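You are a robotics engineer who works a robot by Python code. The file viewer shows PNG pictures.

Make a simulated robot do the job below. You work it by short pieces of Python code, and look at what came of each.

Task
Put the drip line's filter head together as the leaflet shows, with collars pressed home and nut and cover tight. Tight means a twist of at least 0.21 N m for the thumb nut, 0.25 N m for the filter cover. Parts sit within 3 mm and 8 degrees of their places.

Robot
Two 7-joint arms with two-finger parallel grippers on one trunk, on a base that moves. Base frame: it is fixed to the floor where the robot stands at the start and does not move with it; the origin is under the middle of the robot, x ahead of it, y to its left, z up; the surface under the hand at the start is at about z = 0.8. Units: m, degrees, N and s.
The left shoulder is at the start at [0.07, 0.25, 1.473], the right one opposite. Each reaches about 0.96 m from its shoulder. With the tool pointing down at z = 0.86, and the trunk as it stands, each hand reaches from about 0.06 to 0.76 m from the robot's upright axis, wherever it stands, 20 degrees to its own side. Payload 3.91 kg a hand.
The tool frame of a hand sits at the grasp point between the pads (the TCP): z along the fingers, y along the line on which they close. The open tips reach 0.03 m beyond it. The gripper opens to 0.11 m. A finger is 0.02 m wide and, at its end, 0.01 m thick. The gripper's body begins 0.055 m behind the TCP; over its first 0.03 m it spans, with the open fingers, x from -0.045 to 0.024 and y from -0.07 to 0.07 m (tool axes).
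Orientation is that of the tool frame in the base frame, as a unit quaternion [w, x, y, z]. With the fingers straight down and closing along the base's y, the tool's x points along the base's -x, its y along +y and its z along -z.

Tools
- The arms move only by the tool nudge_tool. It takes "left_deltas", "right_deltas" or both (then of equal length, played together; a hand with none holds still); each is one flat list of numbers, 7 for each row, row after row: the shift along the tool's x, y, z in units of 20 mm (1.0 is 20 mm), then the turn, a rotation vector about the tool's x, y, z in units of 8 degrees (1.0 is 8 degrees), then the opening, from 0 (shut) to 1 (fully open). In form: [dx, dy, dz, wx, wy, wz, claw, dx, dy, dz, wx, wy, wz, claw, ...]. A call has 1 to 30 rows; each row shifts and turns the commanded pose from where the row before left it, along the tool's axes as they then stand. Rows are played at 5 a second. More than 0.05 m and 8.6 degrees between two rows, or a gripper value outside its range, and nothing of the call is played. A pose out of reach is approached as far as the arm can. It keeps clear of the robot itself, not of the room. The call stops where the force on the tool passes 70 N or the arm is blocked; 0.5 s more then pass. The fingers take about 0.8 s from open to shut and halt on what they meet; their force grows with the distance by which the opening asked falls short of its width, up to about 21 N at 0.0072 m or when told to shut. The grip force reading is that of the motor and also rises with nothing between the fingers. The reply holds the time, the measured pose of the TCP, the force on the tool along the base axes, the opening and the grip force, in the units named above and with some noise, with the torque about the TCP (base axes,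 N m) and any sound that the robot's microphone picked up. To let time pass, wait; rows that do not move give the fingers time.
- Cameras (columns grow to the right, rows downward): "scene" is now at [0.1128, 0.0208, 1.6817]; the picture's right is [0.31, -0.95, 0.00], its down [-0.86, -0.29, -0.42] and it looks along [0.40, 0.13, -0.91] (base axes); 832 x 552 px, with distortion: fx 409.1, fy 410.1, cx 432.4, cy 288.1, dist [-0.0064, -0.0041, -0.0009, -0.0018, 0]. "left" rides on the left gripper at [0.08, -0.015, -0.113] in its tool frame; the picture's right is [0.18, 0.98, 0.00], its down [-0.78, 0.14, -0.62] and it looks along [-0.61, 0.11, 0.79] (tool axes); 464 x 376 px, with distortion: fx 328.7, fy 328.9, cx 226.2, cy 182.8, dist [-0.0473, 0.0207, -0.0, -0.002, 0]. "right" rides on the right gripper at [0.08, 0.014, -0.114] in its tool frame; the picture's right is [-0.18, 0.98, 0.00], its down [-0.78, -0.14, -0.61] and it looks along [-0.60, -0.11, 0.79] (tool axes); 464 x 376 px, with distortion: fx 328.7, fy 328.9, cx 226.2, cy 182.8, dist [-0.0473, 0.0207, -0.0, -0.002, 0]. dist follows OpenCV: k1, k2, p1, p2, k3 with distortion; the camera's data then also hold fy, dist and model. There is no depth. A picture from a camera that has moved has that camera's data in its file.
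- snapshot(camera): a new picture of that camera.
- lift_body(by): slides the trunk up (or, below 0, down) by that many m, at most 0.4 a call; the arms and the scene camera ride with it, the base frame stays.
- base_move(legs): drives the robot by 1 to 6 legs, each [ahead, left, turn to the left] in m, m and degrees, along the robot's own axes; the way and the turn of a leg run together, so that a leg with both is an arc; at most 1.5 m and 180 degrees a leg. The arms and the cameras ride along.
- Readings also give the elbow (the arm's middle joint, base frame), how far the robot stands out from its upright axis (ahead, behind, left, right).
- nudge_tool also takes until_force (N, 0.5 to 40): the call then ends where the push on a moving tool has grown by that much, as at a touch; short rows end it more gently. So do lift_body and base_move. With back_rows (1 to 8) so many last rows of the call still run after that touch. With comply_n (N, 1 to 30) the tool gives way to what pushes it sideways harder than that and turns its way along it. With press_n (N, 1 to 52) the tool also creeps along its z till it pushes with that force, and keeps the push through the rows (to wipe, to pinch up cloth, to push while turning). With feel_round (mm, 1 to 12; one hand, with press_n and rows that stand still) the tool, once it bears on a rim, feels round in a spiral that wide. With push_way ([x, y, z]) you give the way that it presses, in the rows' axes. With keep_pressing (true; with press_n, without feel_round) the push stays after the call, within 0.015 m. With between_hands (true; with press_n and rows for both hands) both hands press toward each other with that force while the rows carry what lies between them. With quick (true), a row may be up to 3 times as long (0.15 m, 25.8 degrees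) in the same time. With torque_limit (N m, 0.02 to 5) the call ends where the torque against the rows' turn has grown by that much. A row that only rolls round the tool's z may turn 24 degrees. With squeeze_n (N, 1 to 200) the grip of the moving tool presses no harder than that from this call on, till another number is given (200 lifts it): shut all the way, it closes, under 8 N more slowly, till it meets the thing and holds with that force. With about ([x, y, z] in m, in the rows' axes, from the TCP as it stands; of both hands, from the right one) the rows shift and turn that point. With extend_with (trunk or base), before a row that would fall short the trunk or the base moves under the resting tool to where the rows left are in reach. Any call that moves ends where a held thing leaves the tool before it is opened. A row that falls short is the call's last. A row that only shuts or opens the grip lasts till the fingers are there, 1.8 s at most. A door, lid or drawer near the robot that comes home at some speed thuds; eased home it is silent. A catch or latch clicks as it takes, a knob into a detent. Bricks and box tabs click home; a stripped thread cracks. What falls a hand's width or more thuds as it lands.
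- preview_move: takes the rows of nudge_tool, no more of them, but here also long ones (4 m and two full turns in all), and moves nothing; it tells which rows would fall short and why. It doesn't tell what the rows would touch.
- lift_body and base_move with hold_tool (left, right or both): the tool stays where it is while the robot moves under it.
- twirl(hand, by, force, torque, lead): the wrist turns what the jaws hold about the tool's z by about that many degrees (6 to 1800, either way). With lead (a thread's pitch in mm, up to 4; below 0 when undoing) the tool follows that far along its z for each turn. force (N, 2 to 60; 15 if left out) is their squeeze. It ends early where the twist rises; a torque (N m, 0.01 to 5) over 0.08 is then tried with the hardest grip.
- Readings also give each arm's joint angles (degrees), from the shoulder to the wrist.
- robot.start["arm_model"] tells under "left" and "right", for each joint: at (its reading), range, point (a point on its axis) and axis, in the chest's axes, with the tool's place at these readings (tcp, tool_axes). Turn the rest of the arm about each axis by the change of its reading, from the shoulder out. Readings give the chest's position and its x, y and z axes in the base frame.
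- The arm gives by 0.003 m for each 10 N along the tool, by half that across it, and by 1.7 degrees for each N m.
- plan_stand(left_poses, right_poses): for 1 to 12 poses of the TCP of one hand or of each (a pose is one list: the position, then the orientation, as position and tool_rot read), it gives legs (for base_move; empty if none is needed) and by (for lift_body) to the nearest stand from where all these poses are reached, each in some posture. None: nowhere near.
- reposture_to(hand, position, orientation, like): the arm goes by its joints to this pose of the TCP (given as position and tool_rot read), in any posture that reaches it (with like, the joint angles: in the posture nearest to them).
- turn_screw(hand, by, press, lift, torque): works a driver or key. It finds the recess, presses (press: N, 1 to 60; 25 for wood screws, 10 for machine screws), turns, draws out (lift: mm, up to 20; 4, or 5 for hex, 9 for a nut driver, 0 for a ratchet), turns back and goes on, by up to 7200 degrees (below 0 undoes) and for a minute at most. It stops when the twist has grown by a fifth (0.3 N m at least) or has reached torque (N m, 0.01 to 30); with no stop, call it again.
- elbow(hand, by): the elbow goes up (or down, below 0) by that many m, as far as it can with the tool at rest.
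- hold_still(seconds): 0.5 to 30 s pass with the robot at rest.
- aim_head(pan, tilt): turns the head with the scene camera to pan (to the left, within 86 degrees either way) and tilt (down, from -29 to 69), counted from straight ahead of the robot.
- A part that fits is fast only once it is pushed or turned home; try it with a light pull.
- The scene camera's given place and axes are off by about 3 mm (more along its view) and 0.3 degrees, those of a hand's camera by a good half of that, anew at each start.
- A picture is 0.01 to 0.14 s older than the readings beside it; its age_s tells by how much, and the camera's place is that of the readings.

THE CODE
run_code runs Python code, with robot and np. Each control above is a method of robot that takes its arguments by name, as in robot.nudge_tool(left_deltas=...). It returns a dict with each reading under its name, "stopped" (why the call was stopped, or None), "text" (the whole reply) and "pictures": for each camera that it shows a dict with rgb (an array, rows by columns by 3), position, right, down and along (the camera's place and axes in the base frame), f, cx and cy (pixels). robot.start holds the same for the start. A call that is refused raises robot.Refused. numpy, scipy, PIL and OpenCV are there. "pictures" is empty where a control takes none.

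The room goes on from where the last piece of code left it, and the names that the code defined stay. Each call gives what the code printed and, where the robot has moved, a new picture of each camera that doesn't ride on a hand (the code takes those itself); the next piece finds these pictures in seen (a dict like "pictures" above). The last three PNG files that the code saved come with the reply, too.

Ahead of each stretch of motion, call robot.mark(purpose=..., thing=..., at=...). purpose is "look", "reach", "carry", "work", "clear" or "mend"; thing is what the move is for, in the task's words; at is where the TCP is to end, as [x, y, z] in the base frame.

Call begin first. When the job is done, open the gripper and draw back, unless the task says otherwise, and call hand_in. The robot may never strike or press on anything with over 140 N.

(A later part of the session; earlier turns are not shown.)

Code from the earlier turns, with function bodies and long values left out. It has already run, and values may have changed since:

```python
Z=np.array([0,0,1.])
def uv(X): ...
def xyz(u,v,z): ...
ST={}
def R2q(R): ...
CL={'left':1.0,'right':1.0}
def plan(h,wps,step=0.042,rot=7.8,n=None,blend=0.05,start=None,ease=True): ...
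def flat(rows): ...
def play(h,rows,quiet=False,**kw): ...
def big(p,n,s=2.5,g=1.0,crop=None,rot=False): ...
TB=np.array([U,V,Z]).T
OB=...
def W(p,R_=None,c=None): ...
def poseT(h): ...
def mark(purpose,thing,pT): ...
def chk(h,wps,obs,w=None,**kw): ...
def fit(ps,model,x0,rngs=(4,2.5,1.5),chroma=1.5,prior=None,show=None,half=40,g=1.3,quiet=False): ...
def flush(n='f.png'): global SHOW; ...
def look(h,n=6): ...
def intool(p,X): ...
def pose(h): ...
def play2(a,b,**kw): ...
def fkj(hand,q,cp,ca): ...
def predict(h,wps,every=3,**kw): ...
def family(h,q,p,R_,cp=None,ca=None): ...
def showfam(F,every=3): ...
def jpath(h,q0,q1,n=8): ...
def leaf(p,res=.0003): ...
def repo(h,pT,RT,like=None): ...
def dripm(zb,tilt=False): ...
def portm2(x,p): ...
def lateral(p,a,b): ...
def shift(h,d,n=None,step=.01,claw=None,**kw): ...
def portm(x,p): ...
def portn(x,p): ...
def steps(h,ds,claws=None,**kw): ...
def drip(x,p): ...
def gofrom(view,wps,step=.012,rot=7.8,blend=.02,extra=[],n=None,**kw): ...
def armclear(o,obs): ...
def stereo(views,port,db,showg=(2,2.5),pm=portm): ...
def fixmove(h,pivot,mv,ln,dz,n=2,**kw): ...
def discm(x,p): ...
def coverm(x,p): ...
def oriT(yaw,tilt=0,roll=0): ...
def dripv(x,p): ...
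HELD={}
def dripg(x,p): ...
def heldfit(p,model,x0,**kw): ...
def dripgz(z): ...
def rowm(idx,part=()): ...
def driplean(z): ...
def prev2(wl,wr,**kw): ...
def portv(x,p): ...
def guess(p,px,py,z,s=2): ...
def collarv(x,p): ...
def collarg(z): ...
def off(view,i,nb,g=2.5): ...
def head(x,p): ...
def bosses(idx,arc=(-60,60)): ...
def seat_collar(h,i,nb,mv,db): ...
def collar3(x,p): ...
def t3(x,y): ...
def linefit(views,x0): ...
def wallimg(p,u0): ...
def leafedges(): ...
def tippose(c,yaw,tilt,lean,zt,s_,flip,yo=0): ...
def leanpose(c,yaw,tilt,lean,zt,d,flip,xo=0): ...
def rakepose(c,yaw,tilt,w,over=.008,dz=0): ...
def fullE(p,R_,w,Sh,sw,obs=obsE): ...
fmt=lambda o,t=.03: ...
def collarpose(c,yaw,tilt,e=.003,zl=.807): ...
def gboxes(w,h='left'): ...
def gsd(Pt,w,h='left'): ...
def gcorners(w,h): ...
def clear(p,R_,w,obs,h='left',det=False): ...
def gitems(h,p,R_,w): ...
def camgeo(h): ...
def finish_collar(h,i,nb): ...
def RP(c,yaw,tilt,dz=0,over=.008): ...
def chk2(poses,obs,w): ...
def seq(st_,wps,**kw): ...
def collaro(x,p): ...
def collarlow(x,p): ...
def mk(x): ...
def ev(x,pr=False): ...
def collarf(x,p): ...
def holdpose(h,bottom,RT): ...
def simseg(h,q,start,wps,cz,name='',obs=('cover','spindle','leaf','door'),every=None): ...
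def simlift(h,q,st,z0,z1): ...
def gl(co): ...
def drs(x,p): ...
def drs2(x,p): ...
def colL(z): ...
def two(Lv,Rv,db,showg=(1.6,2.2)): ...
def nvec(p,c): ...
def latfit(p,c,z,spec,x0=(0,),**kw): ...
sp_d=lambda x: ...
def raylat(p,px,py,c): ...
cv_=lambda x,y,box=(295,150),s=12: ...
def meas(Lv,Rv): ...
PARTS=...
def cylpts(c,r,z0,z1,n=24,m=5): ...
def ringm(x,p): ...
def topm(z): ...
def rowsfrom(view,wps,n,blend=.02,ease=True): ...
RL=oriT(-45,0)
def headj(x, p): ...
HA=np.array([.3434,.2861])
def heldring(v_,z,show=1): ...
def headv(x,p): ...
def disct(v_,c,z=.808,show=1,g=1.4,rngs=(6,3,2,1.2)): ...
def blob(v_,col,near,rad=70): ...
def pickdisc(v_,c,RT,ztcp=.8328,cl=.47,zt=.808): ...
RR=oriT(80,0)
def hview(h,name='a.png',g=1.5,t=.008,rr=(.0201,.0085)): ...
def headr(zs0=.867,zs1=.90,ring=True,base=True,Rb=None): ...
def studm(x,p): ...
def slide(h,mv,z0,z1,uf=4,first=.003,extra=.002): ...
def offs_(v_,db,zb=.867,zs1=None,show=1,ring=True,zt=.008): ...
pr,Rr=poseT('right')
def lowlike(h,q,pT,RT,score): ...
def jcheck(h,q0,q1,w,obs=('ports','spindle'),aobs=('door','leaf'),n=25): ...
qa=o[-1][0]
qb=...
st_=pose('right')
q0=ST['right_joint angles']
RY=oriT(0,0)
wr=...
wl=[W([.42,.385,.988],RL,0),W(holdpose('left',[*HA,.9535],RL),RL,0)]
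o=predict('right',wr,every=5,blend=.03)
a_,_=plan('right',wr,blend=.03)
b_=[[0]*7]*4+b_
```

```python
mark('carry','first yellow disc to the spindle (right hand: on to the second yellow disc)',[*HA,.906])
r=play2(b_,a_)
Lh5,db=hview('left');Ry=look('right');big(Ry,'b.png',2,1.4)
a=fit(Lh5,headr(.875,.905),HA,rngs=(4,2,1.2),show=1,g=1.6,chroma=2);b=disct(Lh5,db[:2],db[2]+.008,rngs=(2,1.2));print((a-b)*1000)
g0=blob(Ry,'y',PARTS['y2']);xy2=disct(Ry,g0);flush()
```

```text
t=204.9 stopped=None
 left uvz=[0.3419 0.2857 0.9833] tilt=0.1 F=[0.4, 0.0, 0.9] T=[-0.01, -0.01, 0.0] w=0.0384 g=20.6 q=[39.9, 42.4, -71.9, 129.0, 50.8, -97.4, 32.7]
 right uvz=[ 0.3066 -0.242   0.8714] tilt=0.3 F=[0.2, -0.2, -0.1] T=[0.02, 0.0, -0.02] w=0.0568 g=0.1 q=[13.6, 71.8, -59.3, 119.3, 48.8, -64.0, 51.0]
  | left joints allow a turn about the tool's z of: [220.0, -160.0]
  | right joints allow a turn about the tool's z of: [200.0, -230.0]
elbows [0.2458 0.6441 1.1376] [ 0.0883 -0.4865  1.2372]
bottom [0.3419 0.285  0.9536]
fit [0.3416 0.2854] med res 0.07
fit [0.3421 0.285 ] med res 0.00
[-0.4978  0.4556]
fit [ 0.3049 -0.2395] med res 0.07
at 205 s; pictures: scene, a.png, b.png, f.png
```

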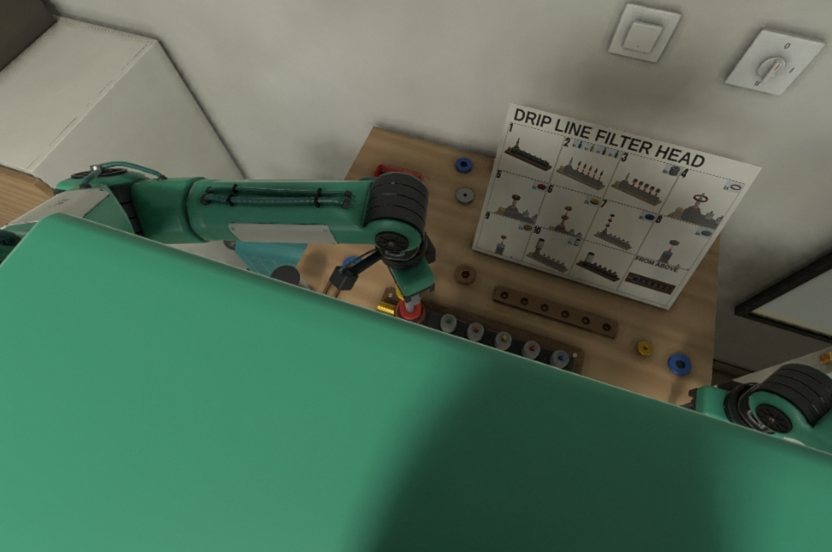

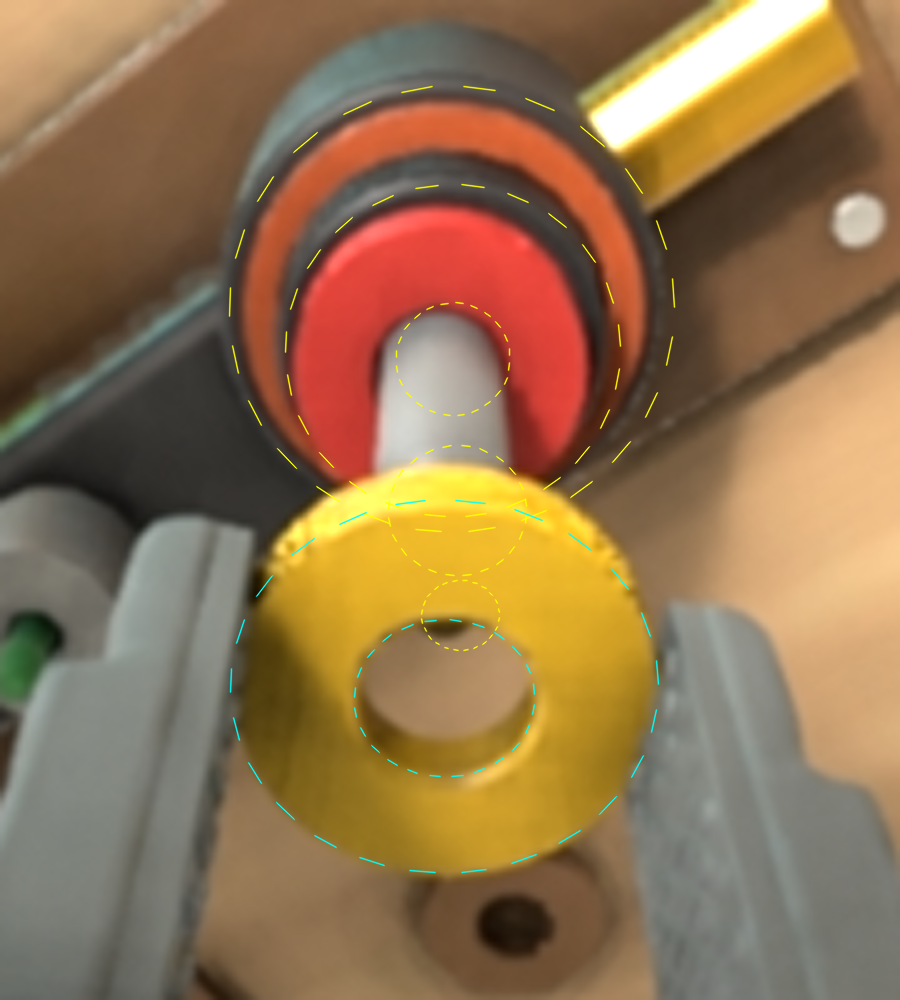

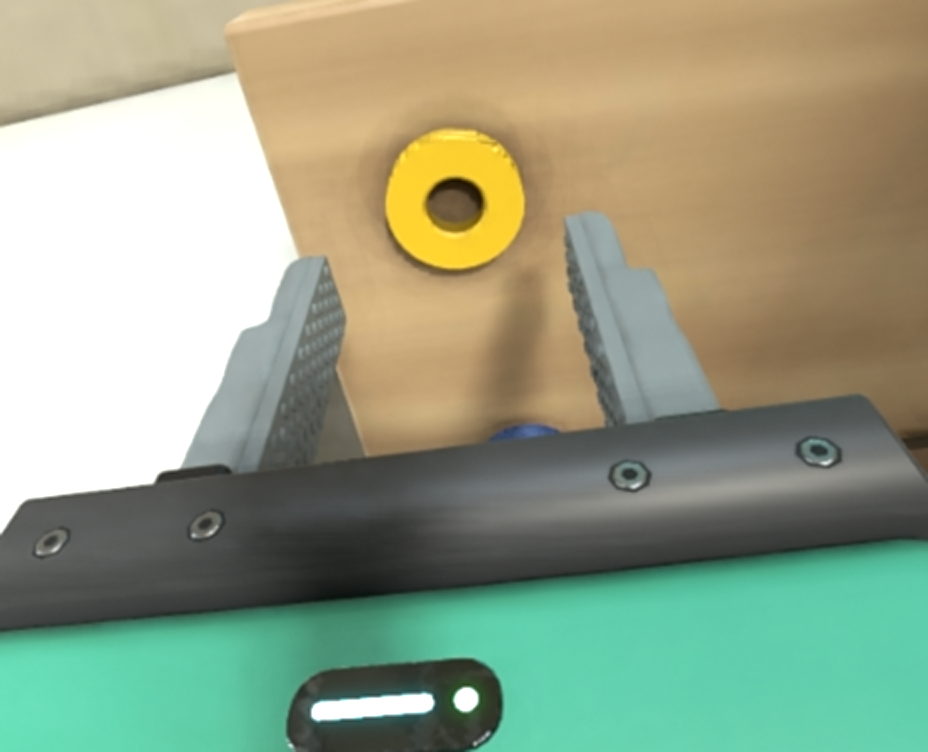

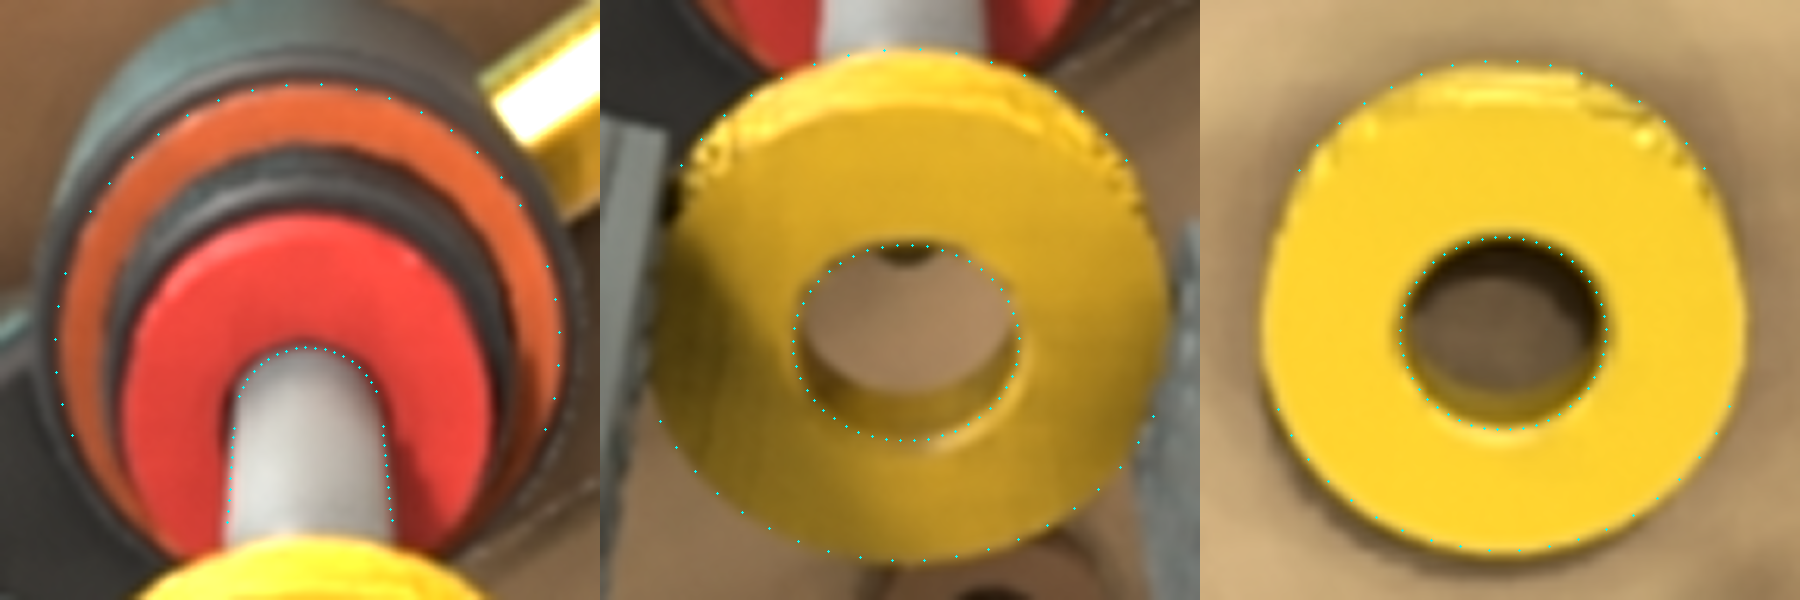

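```python
def relrows(h,ds,claws=None):
    p,R_=pose(h);return [list(R_.T@(TB@np.array(d,float))/.02)+[0,0,0,CL[h] if claws is None else claws[i]] for i,d in enumerate(ds)]
def downrows(h,mv,dz,n=6):
    w=np.ones(n);w[-1]=.4;w[-2]=.8;w/=w.sum();f_=np.zeros(n);f_[:2]=.5
    return relrows(h,[[mv[0]*f_[i],mv[1]*f_[i],-dz*w[i]] for i in range(n)])
a_=downrows('left',a-b,db[2]-.926,7)+[[0]*7]
b_=rowsfrom(Ry,[W([*xy2,.85],RY,.5),W([*xy2,.8325],RY,.47)],7)+[[0]*7]
r=play2(a_,b_)
Ry2=look('right');x=disct(Ry2,xy2);HELD['right']=intool(Ry2,xyz(*x,.8));print('tcp',uv(Ry2['tp']),'held',HELD['right']*1000)
Lh6,db=hview('left');m1,m2=offs_(Lh6,db,.875,.880)
```

```text
t=207.4 stopped=None
 left uvz=[0.3428 0.286  0.9563] tilt=0.1 F=[0.3, 0.1, -0.9] T=[0.0, 0.01, -0.02] w=0.0384 g=21.2 q=[38.0, 42.2, -73.4, 126.2, 47.9, -94.4, 31.3]
 right uvz=[ 0.3037 -0.2422  0.8328] tilt=0.2 F=[0.2, 0.1, -0.1] T=[0.01, 0.01, -0.02] w=0.0388 g=21.2 q=[11.6, 68.4, -60.5, 114.5, 45.0, -61.1, 50.8]
  | left joints allow a turn about the tool's z of: [240.0, -170.0]
  | right joints allow a turn about the tool's z of: [200.0, -230.0]
elbows [0.2396 0.6433 1.132 ] [ 0.0867 -0.4754  1.2133]
fit [ 0.3056 -0.2421] med res 0.00
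tcp [ 0.304  -0.2419  0.8332] held [-1.4854 -0.1293 33.184 ]
bottom [0.3433 0.2854 0.9269]
fit [0.3425 0.2855] med res 0.01
fit [0.3423 0.2856] med res 0.00
fit [0.3435 0.2853] med res 0.00
spindle [-1.2662  0.274 ] stud [-1.0597  0.1825]
at 207 s; pictures: scene, a.png, f.png
```

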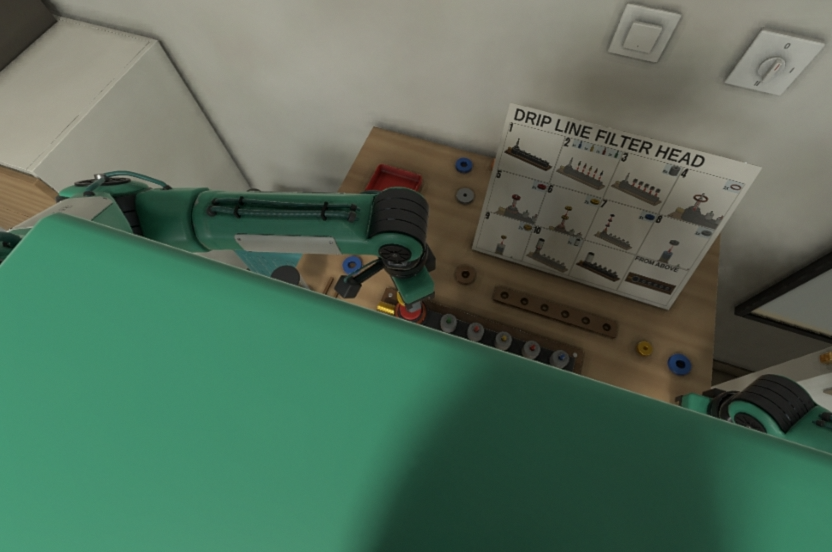

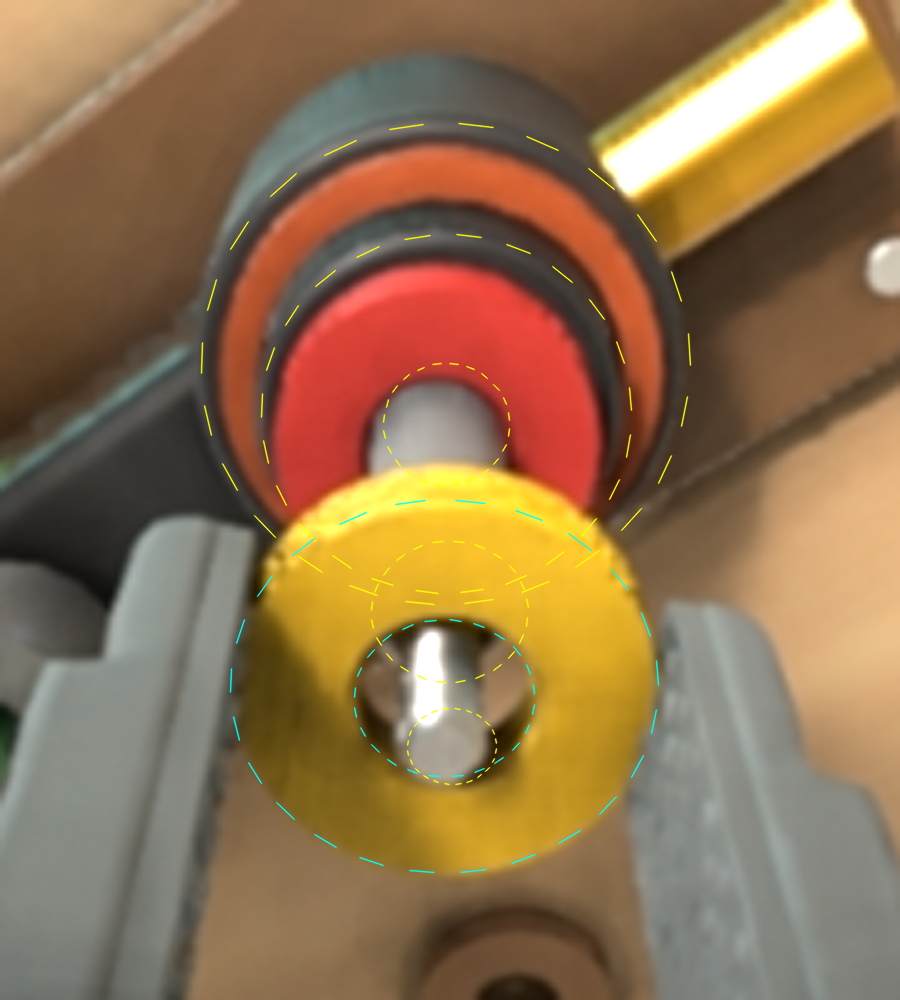

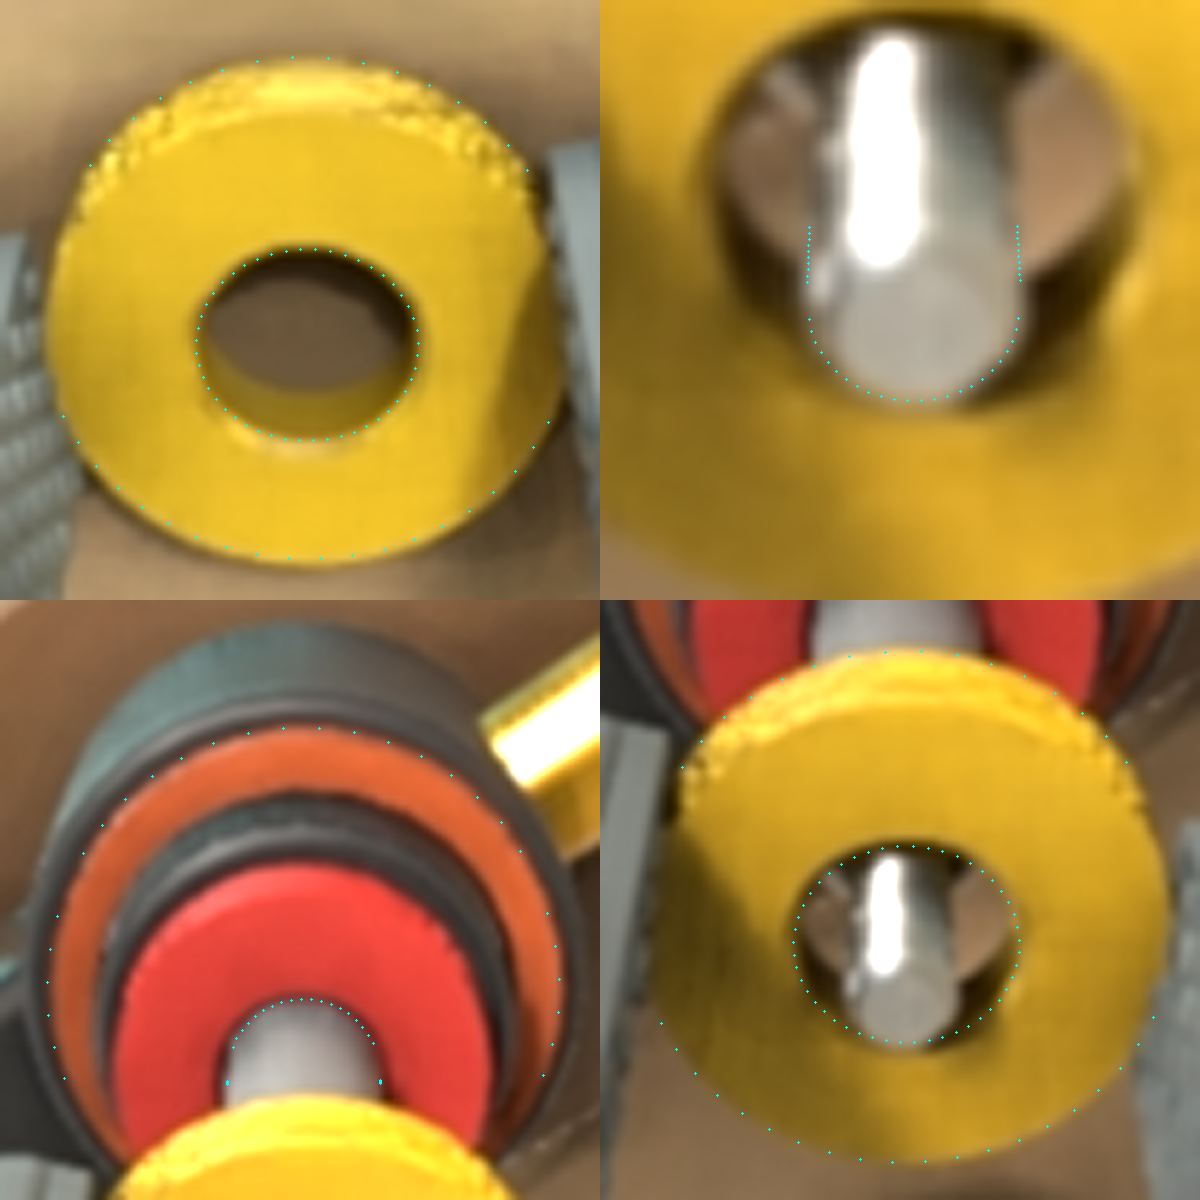

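```python
Lh7,db=slide('left',(-.0011,.0002),db[2],.875,uf=5,first=.002)
```

```text
t=210.6 stopped=stopped in row 13 (left hand): the force on the tool changed by as much as was asked; the commanded pose now lies on the row's line, as far along as the tool got
 left uvz=[0.3423 0.2866 0.9071] tilt=0.1 F=[0.3, 0.1, 0.8] T=[0.0, 0.0, 0.01] w=0.0384 g=21.0 q=[35.3, 41.7, -76.5, 120.9, 43.4, -88.6, 29.5]
  | left joints allow a turn about the tool's z of: [240.0, -210.0]
  | stopped in row 13 (left hand): the force on the tool changed by as much as was asked; the commanded pose now lies on the row's line, as far along as the tool got
bottom [0.3418 0.2862 0.8767]
at 211 s; pictures: scene, b.png
```

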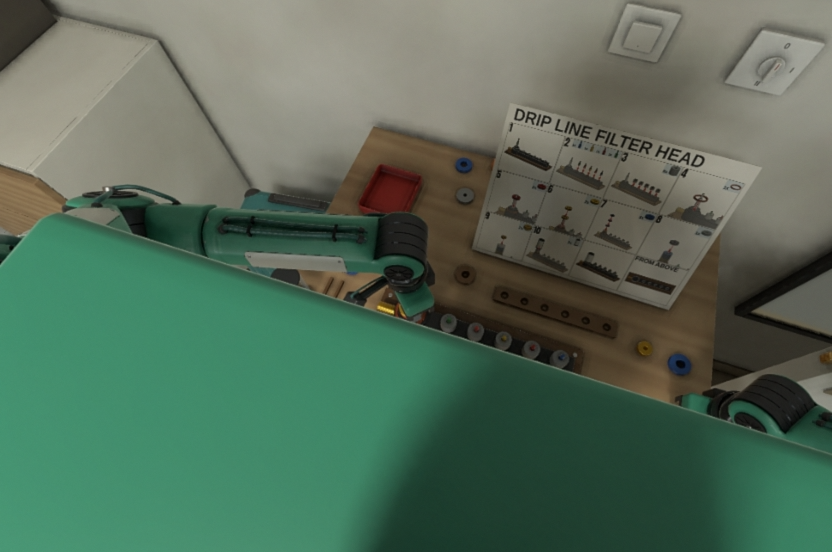

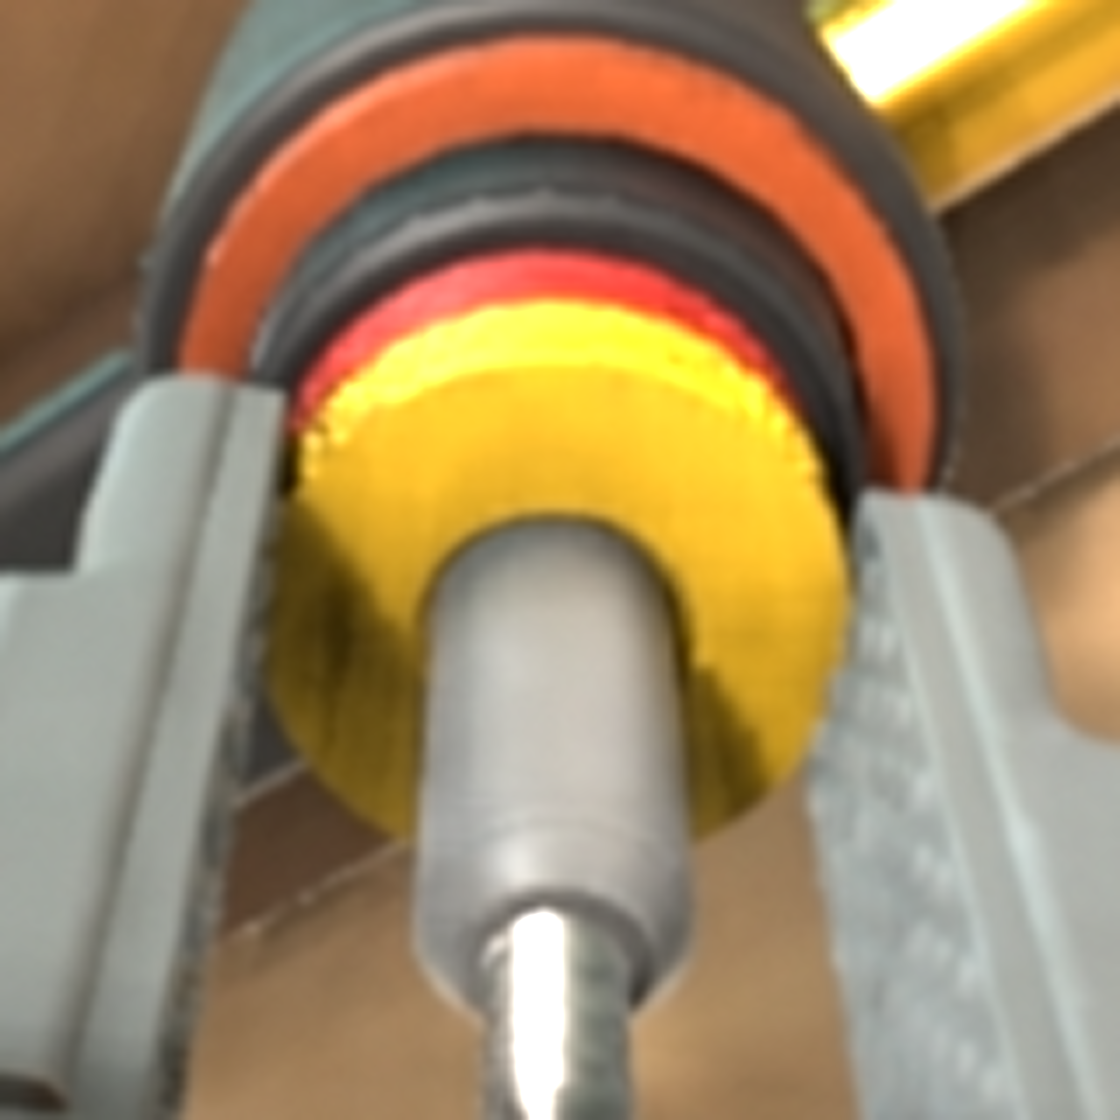

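```python
pl,Rl=poseT('left')
mark('clear','yellow disc on the spindle',[*pl[:2],.995])
r=play('left',[[0]*6+[.47]])
OB['stack']=cylpts(HA,.0205,.867,.885,24,3)
wl=[W([*pl[:2],.997],RL,.5),W([.40,.41,.965],RL,.52),W([*PARTS['b1'],.872],RL,.52)]
chk('left',wl+[W([*PARTS['b1'],.831],RL,.5)],['spindle','cover'],blend=.025);o=predict('left',wl+[W([*PARTS['b1'],.831],RL,.5)],every=20,blend=.025);armclear(o,['cover'])
wr=[W([.303,-.235,.88],RY,0),W([.29,-.10,.93],RY,0),W([.295,.05,.945],oriT(18,0),0),W([.325,.20,.985],oriT(70,0),0),W(holdpose('right',[*HA,.9545],RR),RR,0)]
chk('right',wr,['spindle','ports'],w=.04,blend=.04);o=predict('right',wr,every=3,blend=.04);armclear(o,['door'])
b_,ps=plan('right',wr,blend=.04);a_,_=plan('left',wl,blend=.025,step=.03);print(len(a_),len(b_))
print([np.round(uv(q+Q@HELD['right']),3) for q,Q,c in ps[-6:]])
a_=a_+[[0]*6+[a_[-1][6]]]*(len(b_)-len(a_));print(robot.preview_move(left_deltas=flat(a_),right_deltas=flat(b_))['text'])
```

```text
t=211.1 stopped=None
 left uvz=[0.3425 0.2857 0.9062] tilt=0.1 F=[0.4, -0.8, -0.4] T=[0.01, -0.04, -0.02] w=0.0522 g=0.1 q=[35.3, 41.5, -76.5, 120.7, 43.4, -88.6, 29.6]
  | left_mean force: [-0.13, 0.21, -0.11]
  | right_mean force: [0.39, 0.17, -0.06]
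  | left joints allow a turn about the tool's z of: [240.0, -210.0]
clearance {'table': 1.0, 'spindle': 13.0, 'cover': 25.6}
0 [ 37.  42. -75. 123.  46. -91.  30.] elbow [0.233 0.64  1.128] wrist [0.343 0.286 1.119]
9 [ 33.  54. -72. 102.  52. -69.   5.] elbow [0.186 0.697 1.166] wrist [0.417 0.447 1.021]
arm clearance {'cover': 95}
clearance {'table': 10.5, 'spindle': 20.8, 'ports': 33.4}
0 [ 13.  70. -60. 117.  47. -63.  51.] elbow [ 0.089 -0.483  1.223] wrist [ 0.303 -0.239  1.045]
3 [ 17.  61. -60. 129.  43. -81.  63.] elbow [ 0.115 -0.457  1.177] wrist [ 0.294 -0.14   1.105]
6 [ 24.  42. -66. 130.  39. -98.  64.] elbow [ 0.177 -0.37   1.094] wrist [ 0.293 -0.019  1.128]
9 [  32.   26.  -74.  124.   40. -105.   53.] elbow [ 0.246 -0.274  1.065] wrist [0.302 0.084 1.144]
12 [  40.   17.  -78.  118.   44. -105.   37.] elbow [ 0.298 -0.211  1.077] wrist [0.315 0.15  1.162]
15 [  47.    4.  -82.  106.   49. -104.   19.] elbow [ 0.34  -0.125  1.102] wrist [0.333 0.239 1.176]
17 [  49.   -2.  -83.   98.   50. -102.   13.] elbow [ 0.348 -0.08   1.113] wrist [0.343 0.285 1.178]
arm clearance {'door': 72}
12 18
[array([0.316, 0.151, 0.938]), array([0.32 , 0.173, 0.944]), array([0.326, 0.201, 0.95 ]), array([0.334, 0.24 , 0.953]), array([0.34 , 0.27 , 0.954]), array([0.343, 0.286, 0.954])]
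every row is in reach
at 211 s; pictures: scene
```

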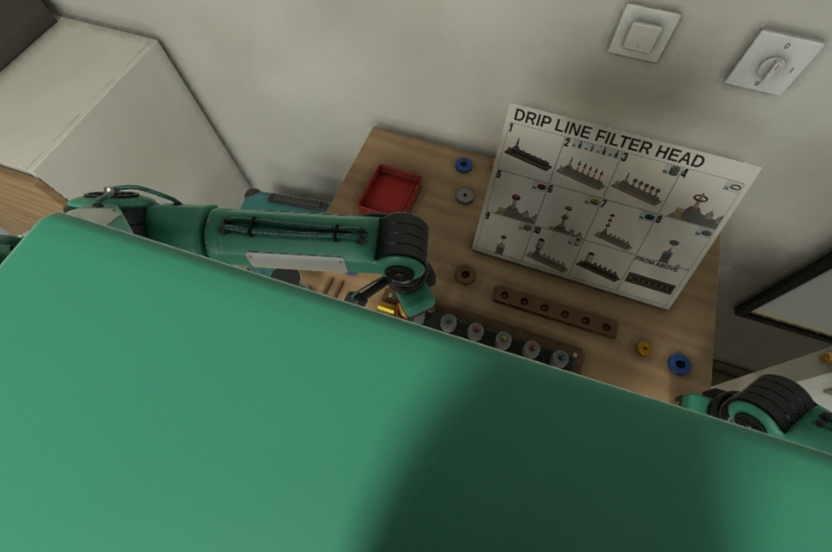

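```python
mark('carry','second yellow disc to the spindle (left hand: on to a blue disc)',[*HA,.918])
r=play2(a_,b_)
Rh5,db=hview('right');Lb1=look('left');big(Lb1,'b.png',2,1.4)
a=fit(Rh5,headr(.885,.905),HA,rngs=(4,2,1.2),show=1,g=1.6,chroma=2);b=disct(Rh5,db[:2],db[2]+.008,rngs=(2,1.2));print((a-b)*1000)
g0=blob(Lb1,'b',PARTS['b1']);xb1=disct(Lb1,g0);flush()
```

```text
t=215.9 stopped=None
 left uvz=[0.4148 0.4493 0.871 ] tilt=0.1 F=[-0.6, 0.4, 0.8] T=[0.0, 0.02, 0.0] w=0.0570 g=0.1 q=[34.5, 56.8, -70.4, 108.4, 53.0, -73.0, 7.2]
 right uvz=[0.3439 0.2859 0.9881] tilt=0.3 F=[0.4, 0.0, 0.6] T=[-0.04, -0.01, -0.02] w=0.0388 g=20.6 q=[53.3, -1.0, -86.8, 99.5, 53.7, -98.6, 16.7]
  | left joints allow a turn about the tool's z of: [190.0, -230.0]
  | right joints allow a turn about the tool's z of: [170.0, -200.0]
elbows [0.1802 0.7115 1.1828] [ 0.367  -0.0856  1.1343]
bottom [0.3446 0.2877 0.9551]
fit [0.3423 0.2861] med res 0.00
fit [0.3446 0.2879] med res 0.00
[-2.3222 -1.7628]
fit [0.4209 0.4494] med res 0.00
at 216 s; pictures: scene, a.png, b.png, f.png
```

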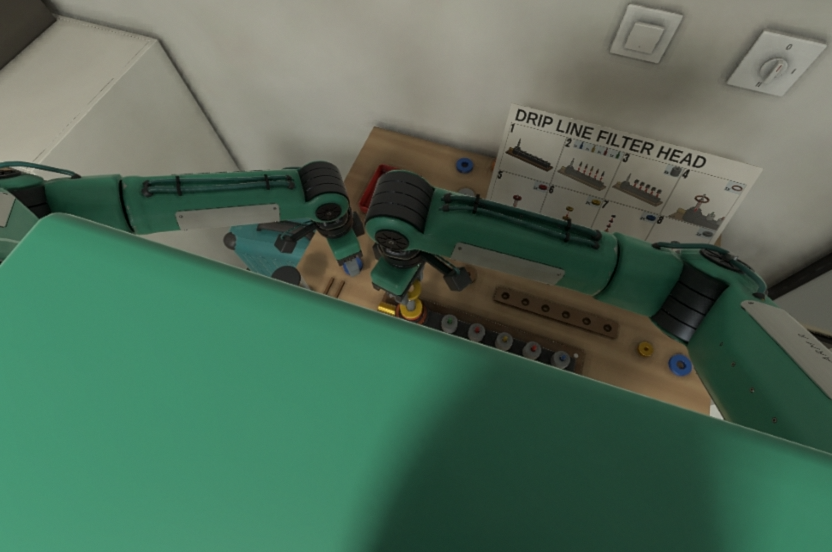

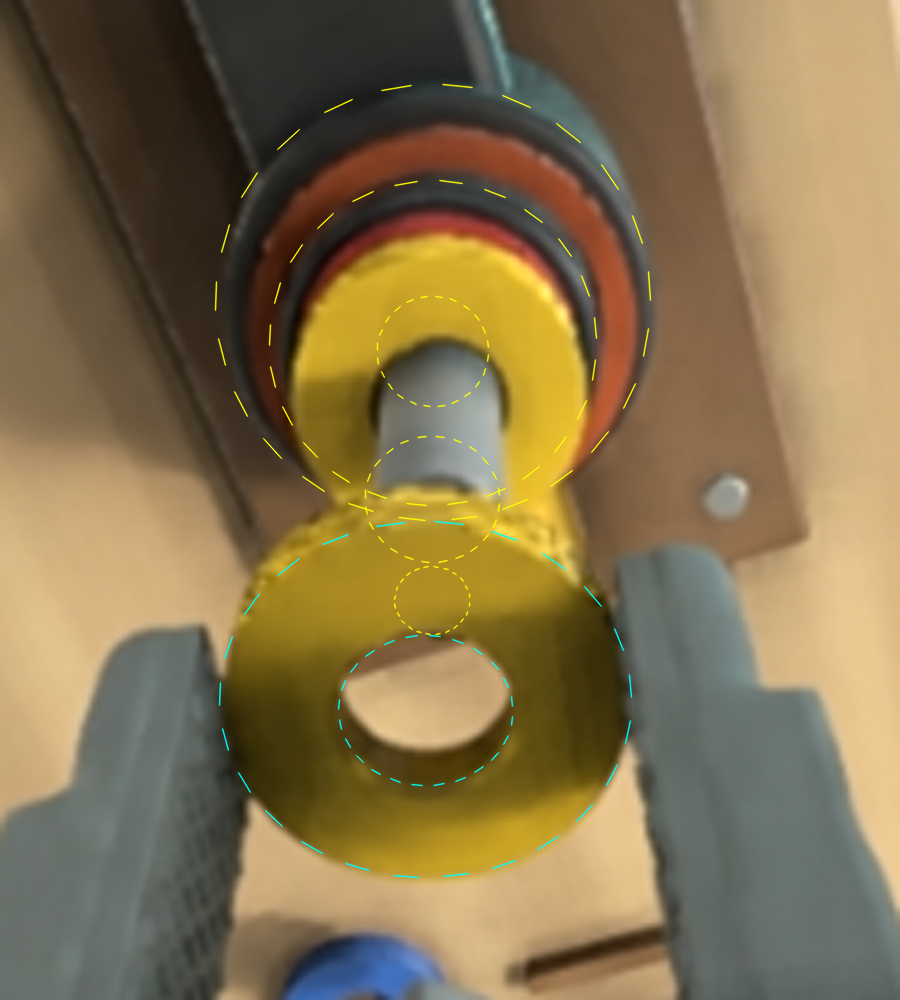

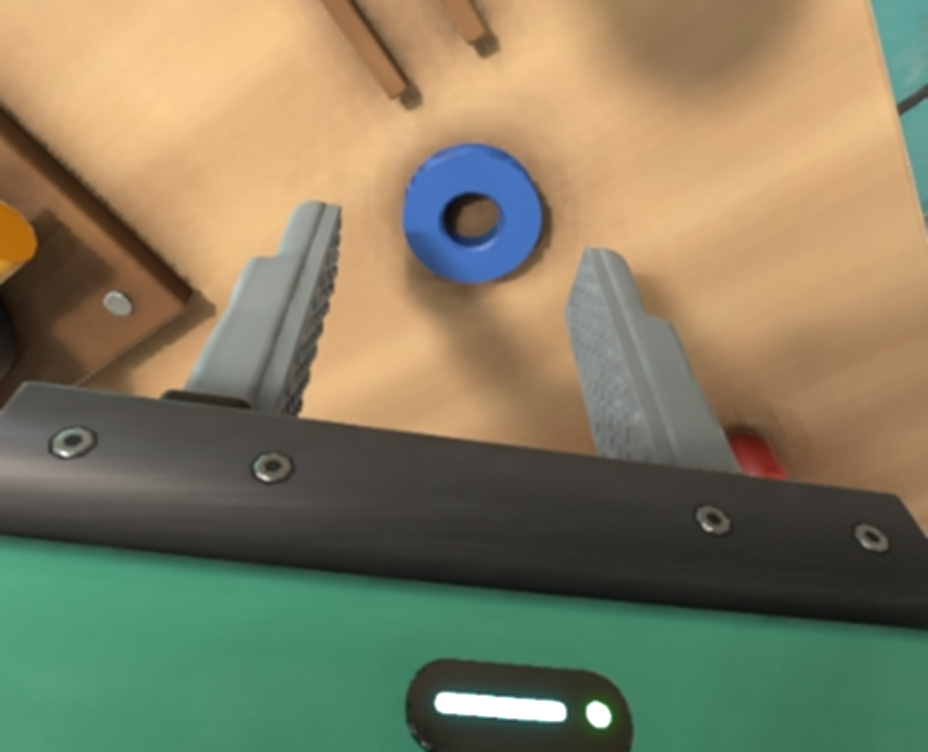

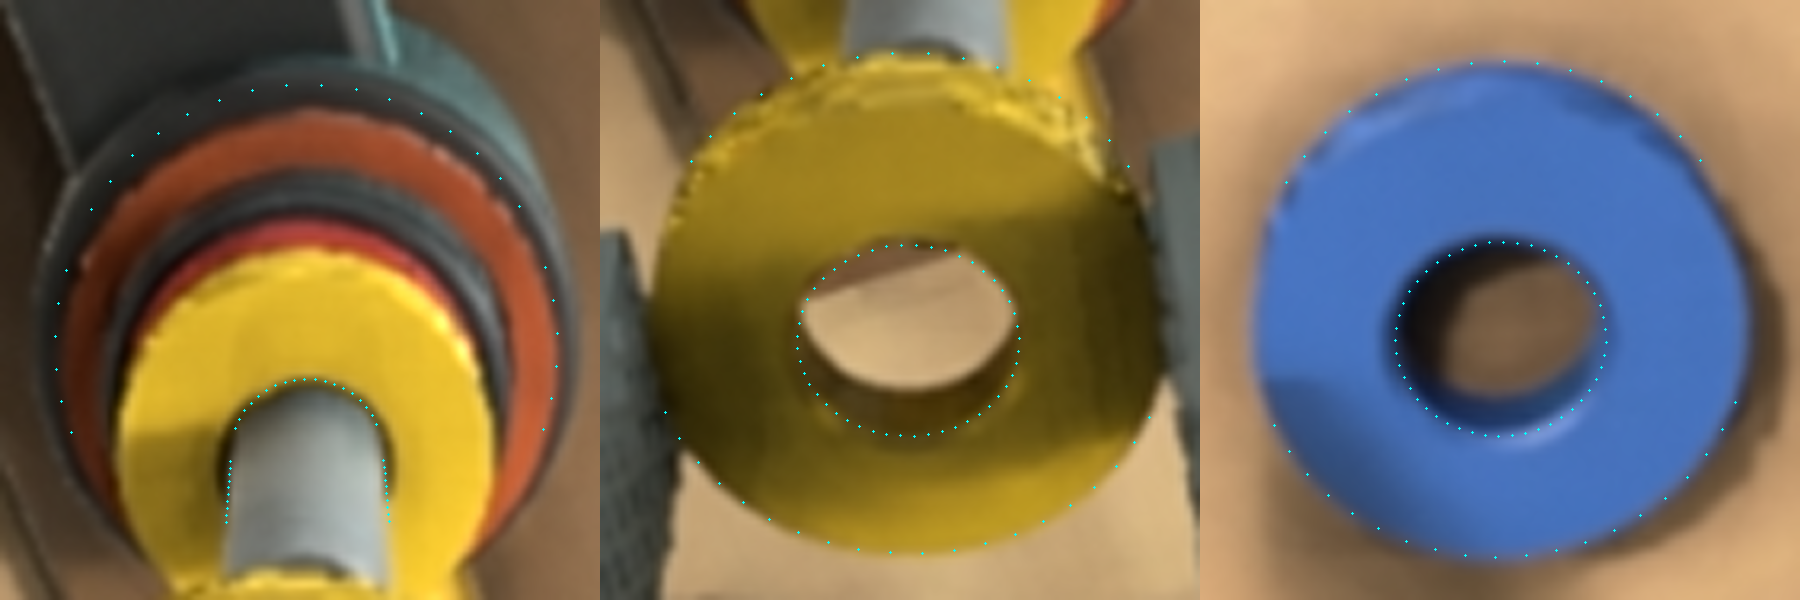

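```python
b_=downrows('right',(-.0021,-.0007),db[2]-.927,7)+[[0]*7]
a_=rowsfrom(Lb1,[W([*xb1,.85],RL,.5),W([*xb1,.8325],RL,.47)],7)+[[0]*7]
r=play2(a_,b_)
v2=look('left');x=disct(v2,xb1);HELD['left']=intool(v2,xyz(*x,.8));print('tcp',uv(v2['tp']),'held',HELD['left']*1000)
def studoff(v_,db,zt=.008):
    b=disct(v_,db[:2],db[2]+zt,rngs=(2,1.2))
    s_=fit(v_,studm,b,rngs=(6,3,2,1.2),show=1,g=1.6,chroma=2,half=25)
    a=fit(v_,lambda x,p:(xyz(x[0],x[1],0),Z,[('c',.0327,.8524,(-85,85)),('c',.0235,.8665,(-80,80))]),s_,rngs=(2,1.2),show=1,g=2)
    print('head',(a-b)*1000,'stud',(s_-b)*1000);flush();return a-b,s_-b
Rh6,db=hview('right');m1,m2=studoff(Rh6,db)
```

```text
t=218.6 stopped=None
 left uvz=[0.4229 0.4488 0.8328] tilt=0.2 F=[0.7, -0.1, 0.2] T=[0.03, -0.01, 0.04] w=0.0391 g=21.0 q=[32.9, 53.7, -71.2, 102.3, 51.1, -69.3, 5.2]
 right uvz=[0.3415 0.2854 0.96  ] tilt=0.2 F=[0.2, -0.7, -0.6] T=[0.0, 0.01, 0.03] w=0.0388 g=20.7 q=[51.6, -0.6, -88.6, 97.8, 51.6, -96.0, 15.8]
  | left joints allow a turn about the tool's z of: [190.0, -230.0]
  | right joints allow a turn about the tool's z of: [150.0, -200.0]
elbows [0.1871 0.6999 1.163 ] [ 0.3607 -0.0878  1.1279]
fit [0.4218 0.4493] med res 0.00
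tcp [0.4229 0.4481 0.8333] held [ 1.7605 -0.0479 33.3178]
bottom [0.3418 0.2878 0.9275]
fit [0.3418 0.288 ] med res 0.00
fit [0.342  0.2879] med res 0.03
fit [0.3422 0.2879] med res 0.07
head [ 0.3594 -0.0255] stud [ 0.1447 -0.0269]
at 219 s; pictures: scene, a.png, f.png
```

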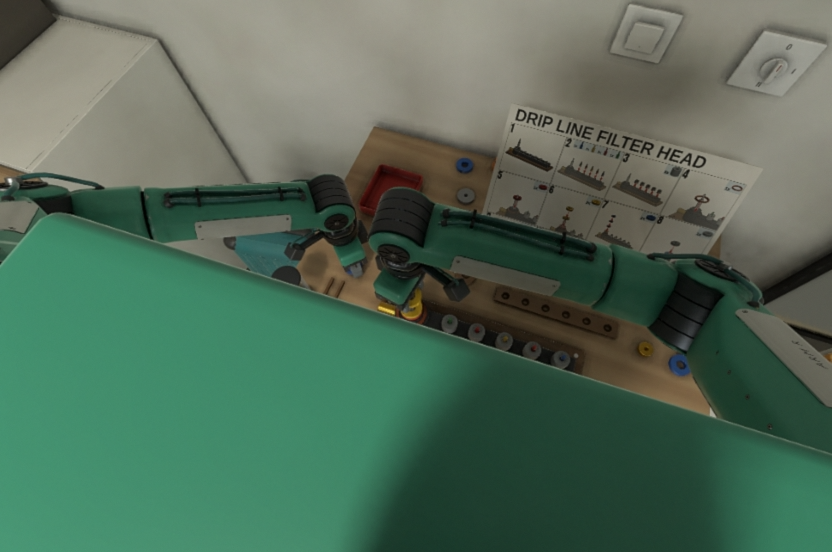

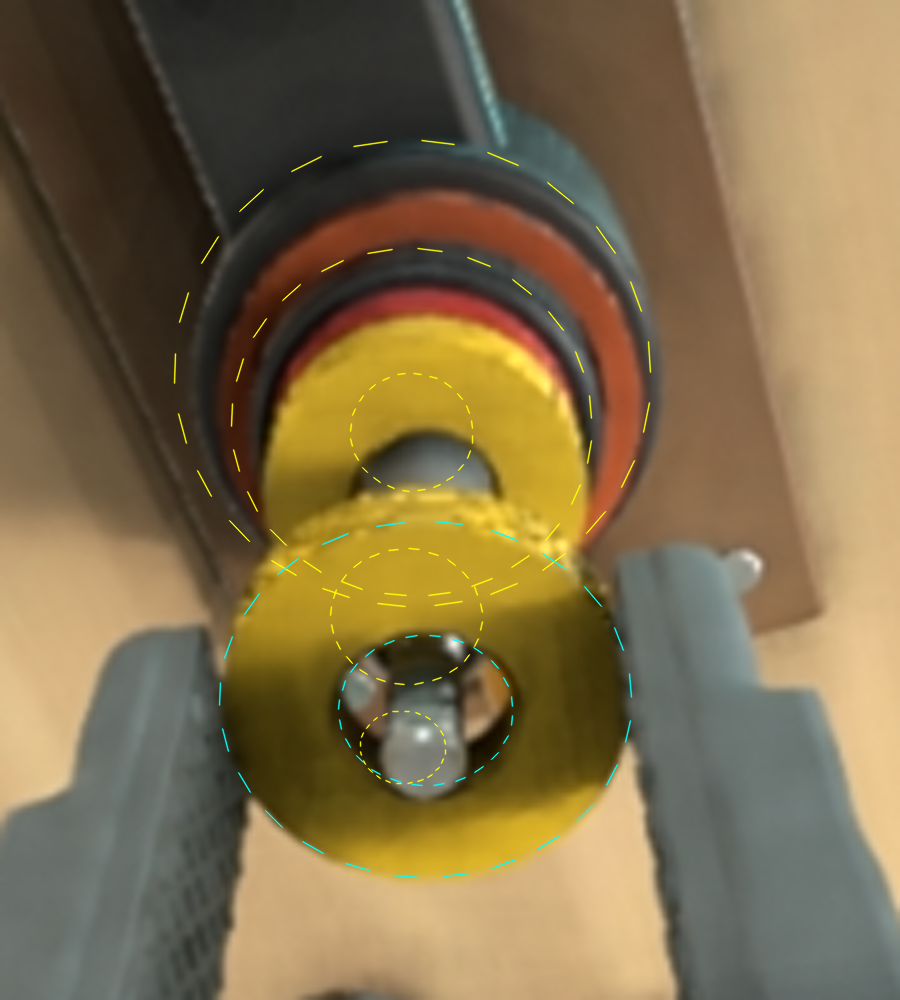

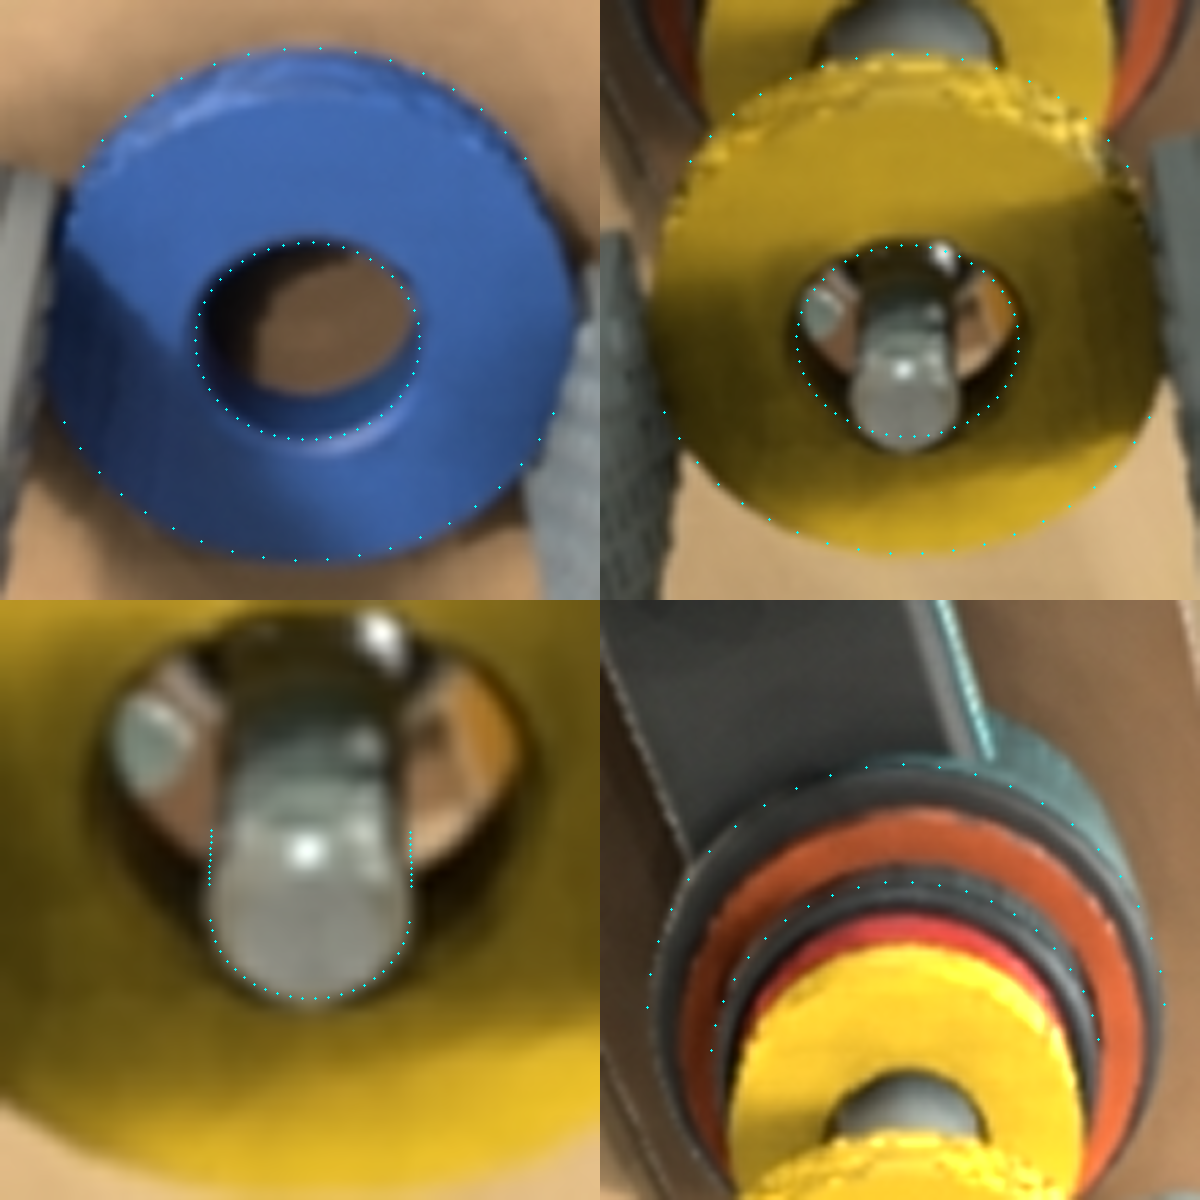

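```python
Rh7,db=slide('right',(.0001,0),db[2],.884,uf=5,first=.002)
```

```text
t=221.0 stopped=stopped in row 10 (right hand): the force on the tool changed by as much as was asked; the commanded pose now lies on the row's line, as far along as the tool got
 right uvz=[0.3419 0.2844 0.9243] tilt=0.2 F=[1.1, 2.5, -1.2] T=[0.05, -0.01, 0.04] w=0.0384 g=20.9 q=[50.0, -0.4, -91.2, 94.3, 49.7, -91.7, 14.5]
  | right joints allow a turn about the tool's z of: [150.0, -200.0]
  | stopped in row 10 (right hand): the force on the tool changed by as much as was asked; the commanded pose now lies on the row's line, as far along as the tool got
bottom [0.3432 0.2863 0.8908]
at 221 s; pictures: scene, b.png
```

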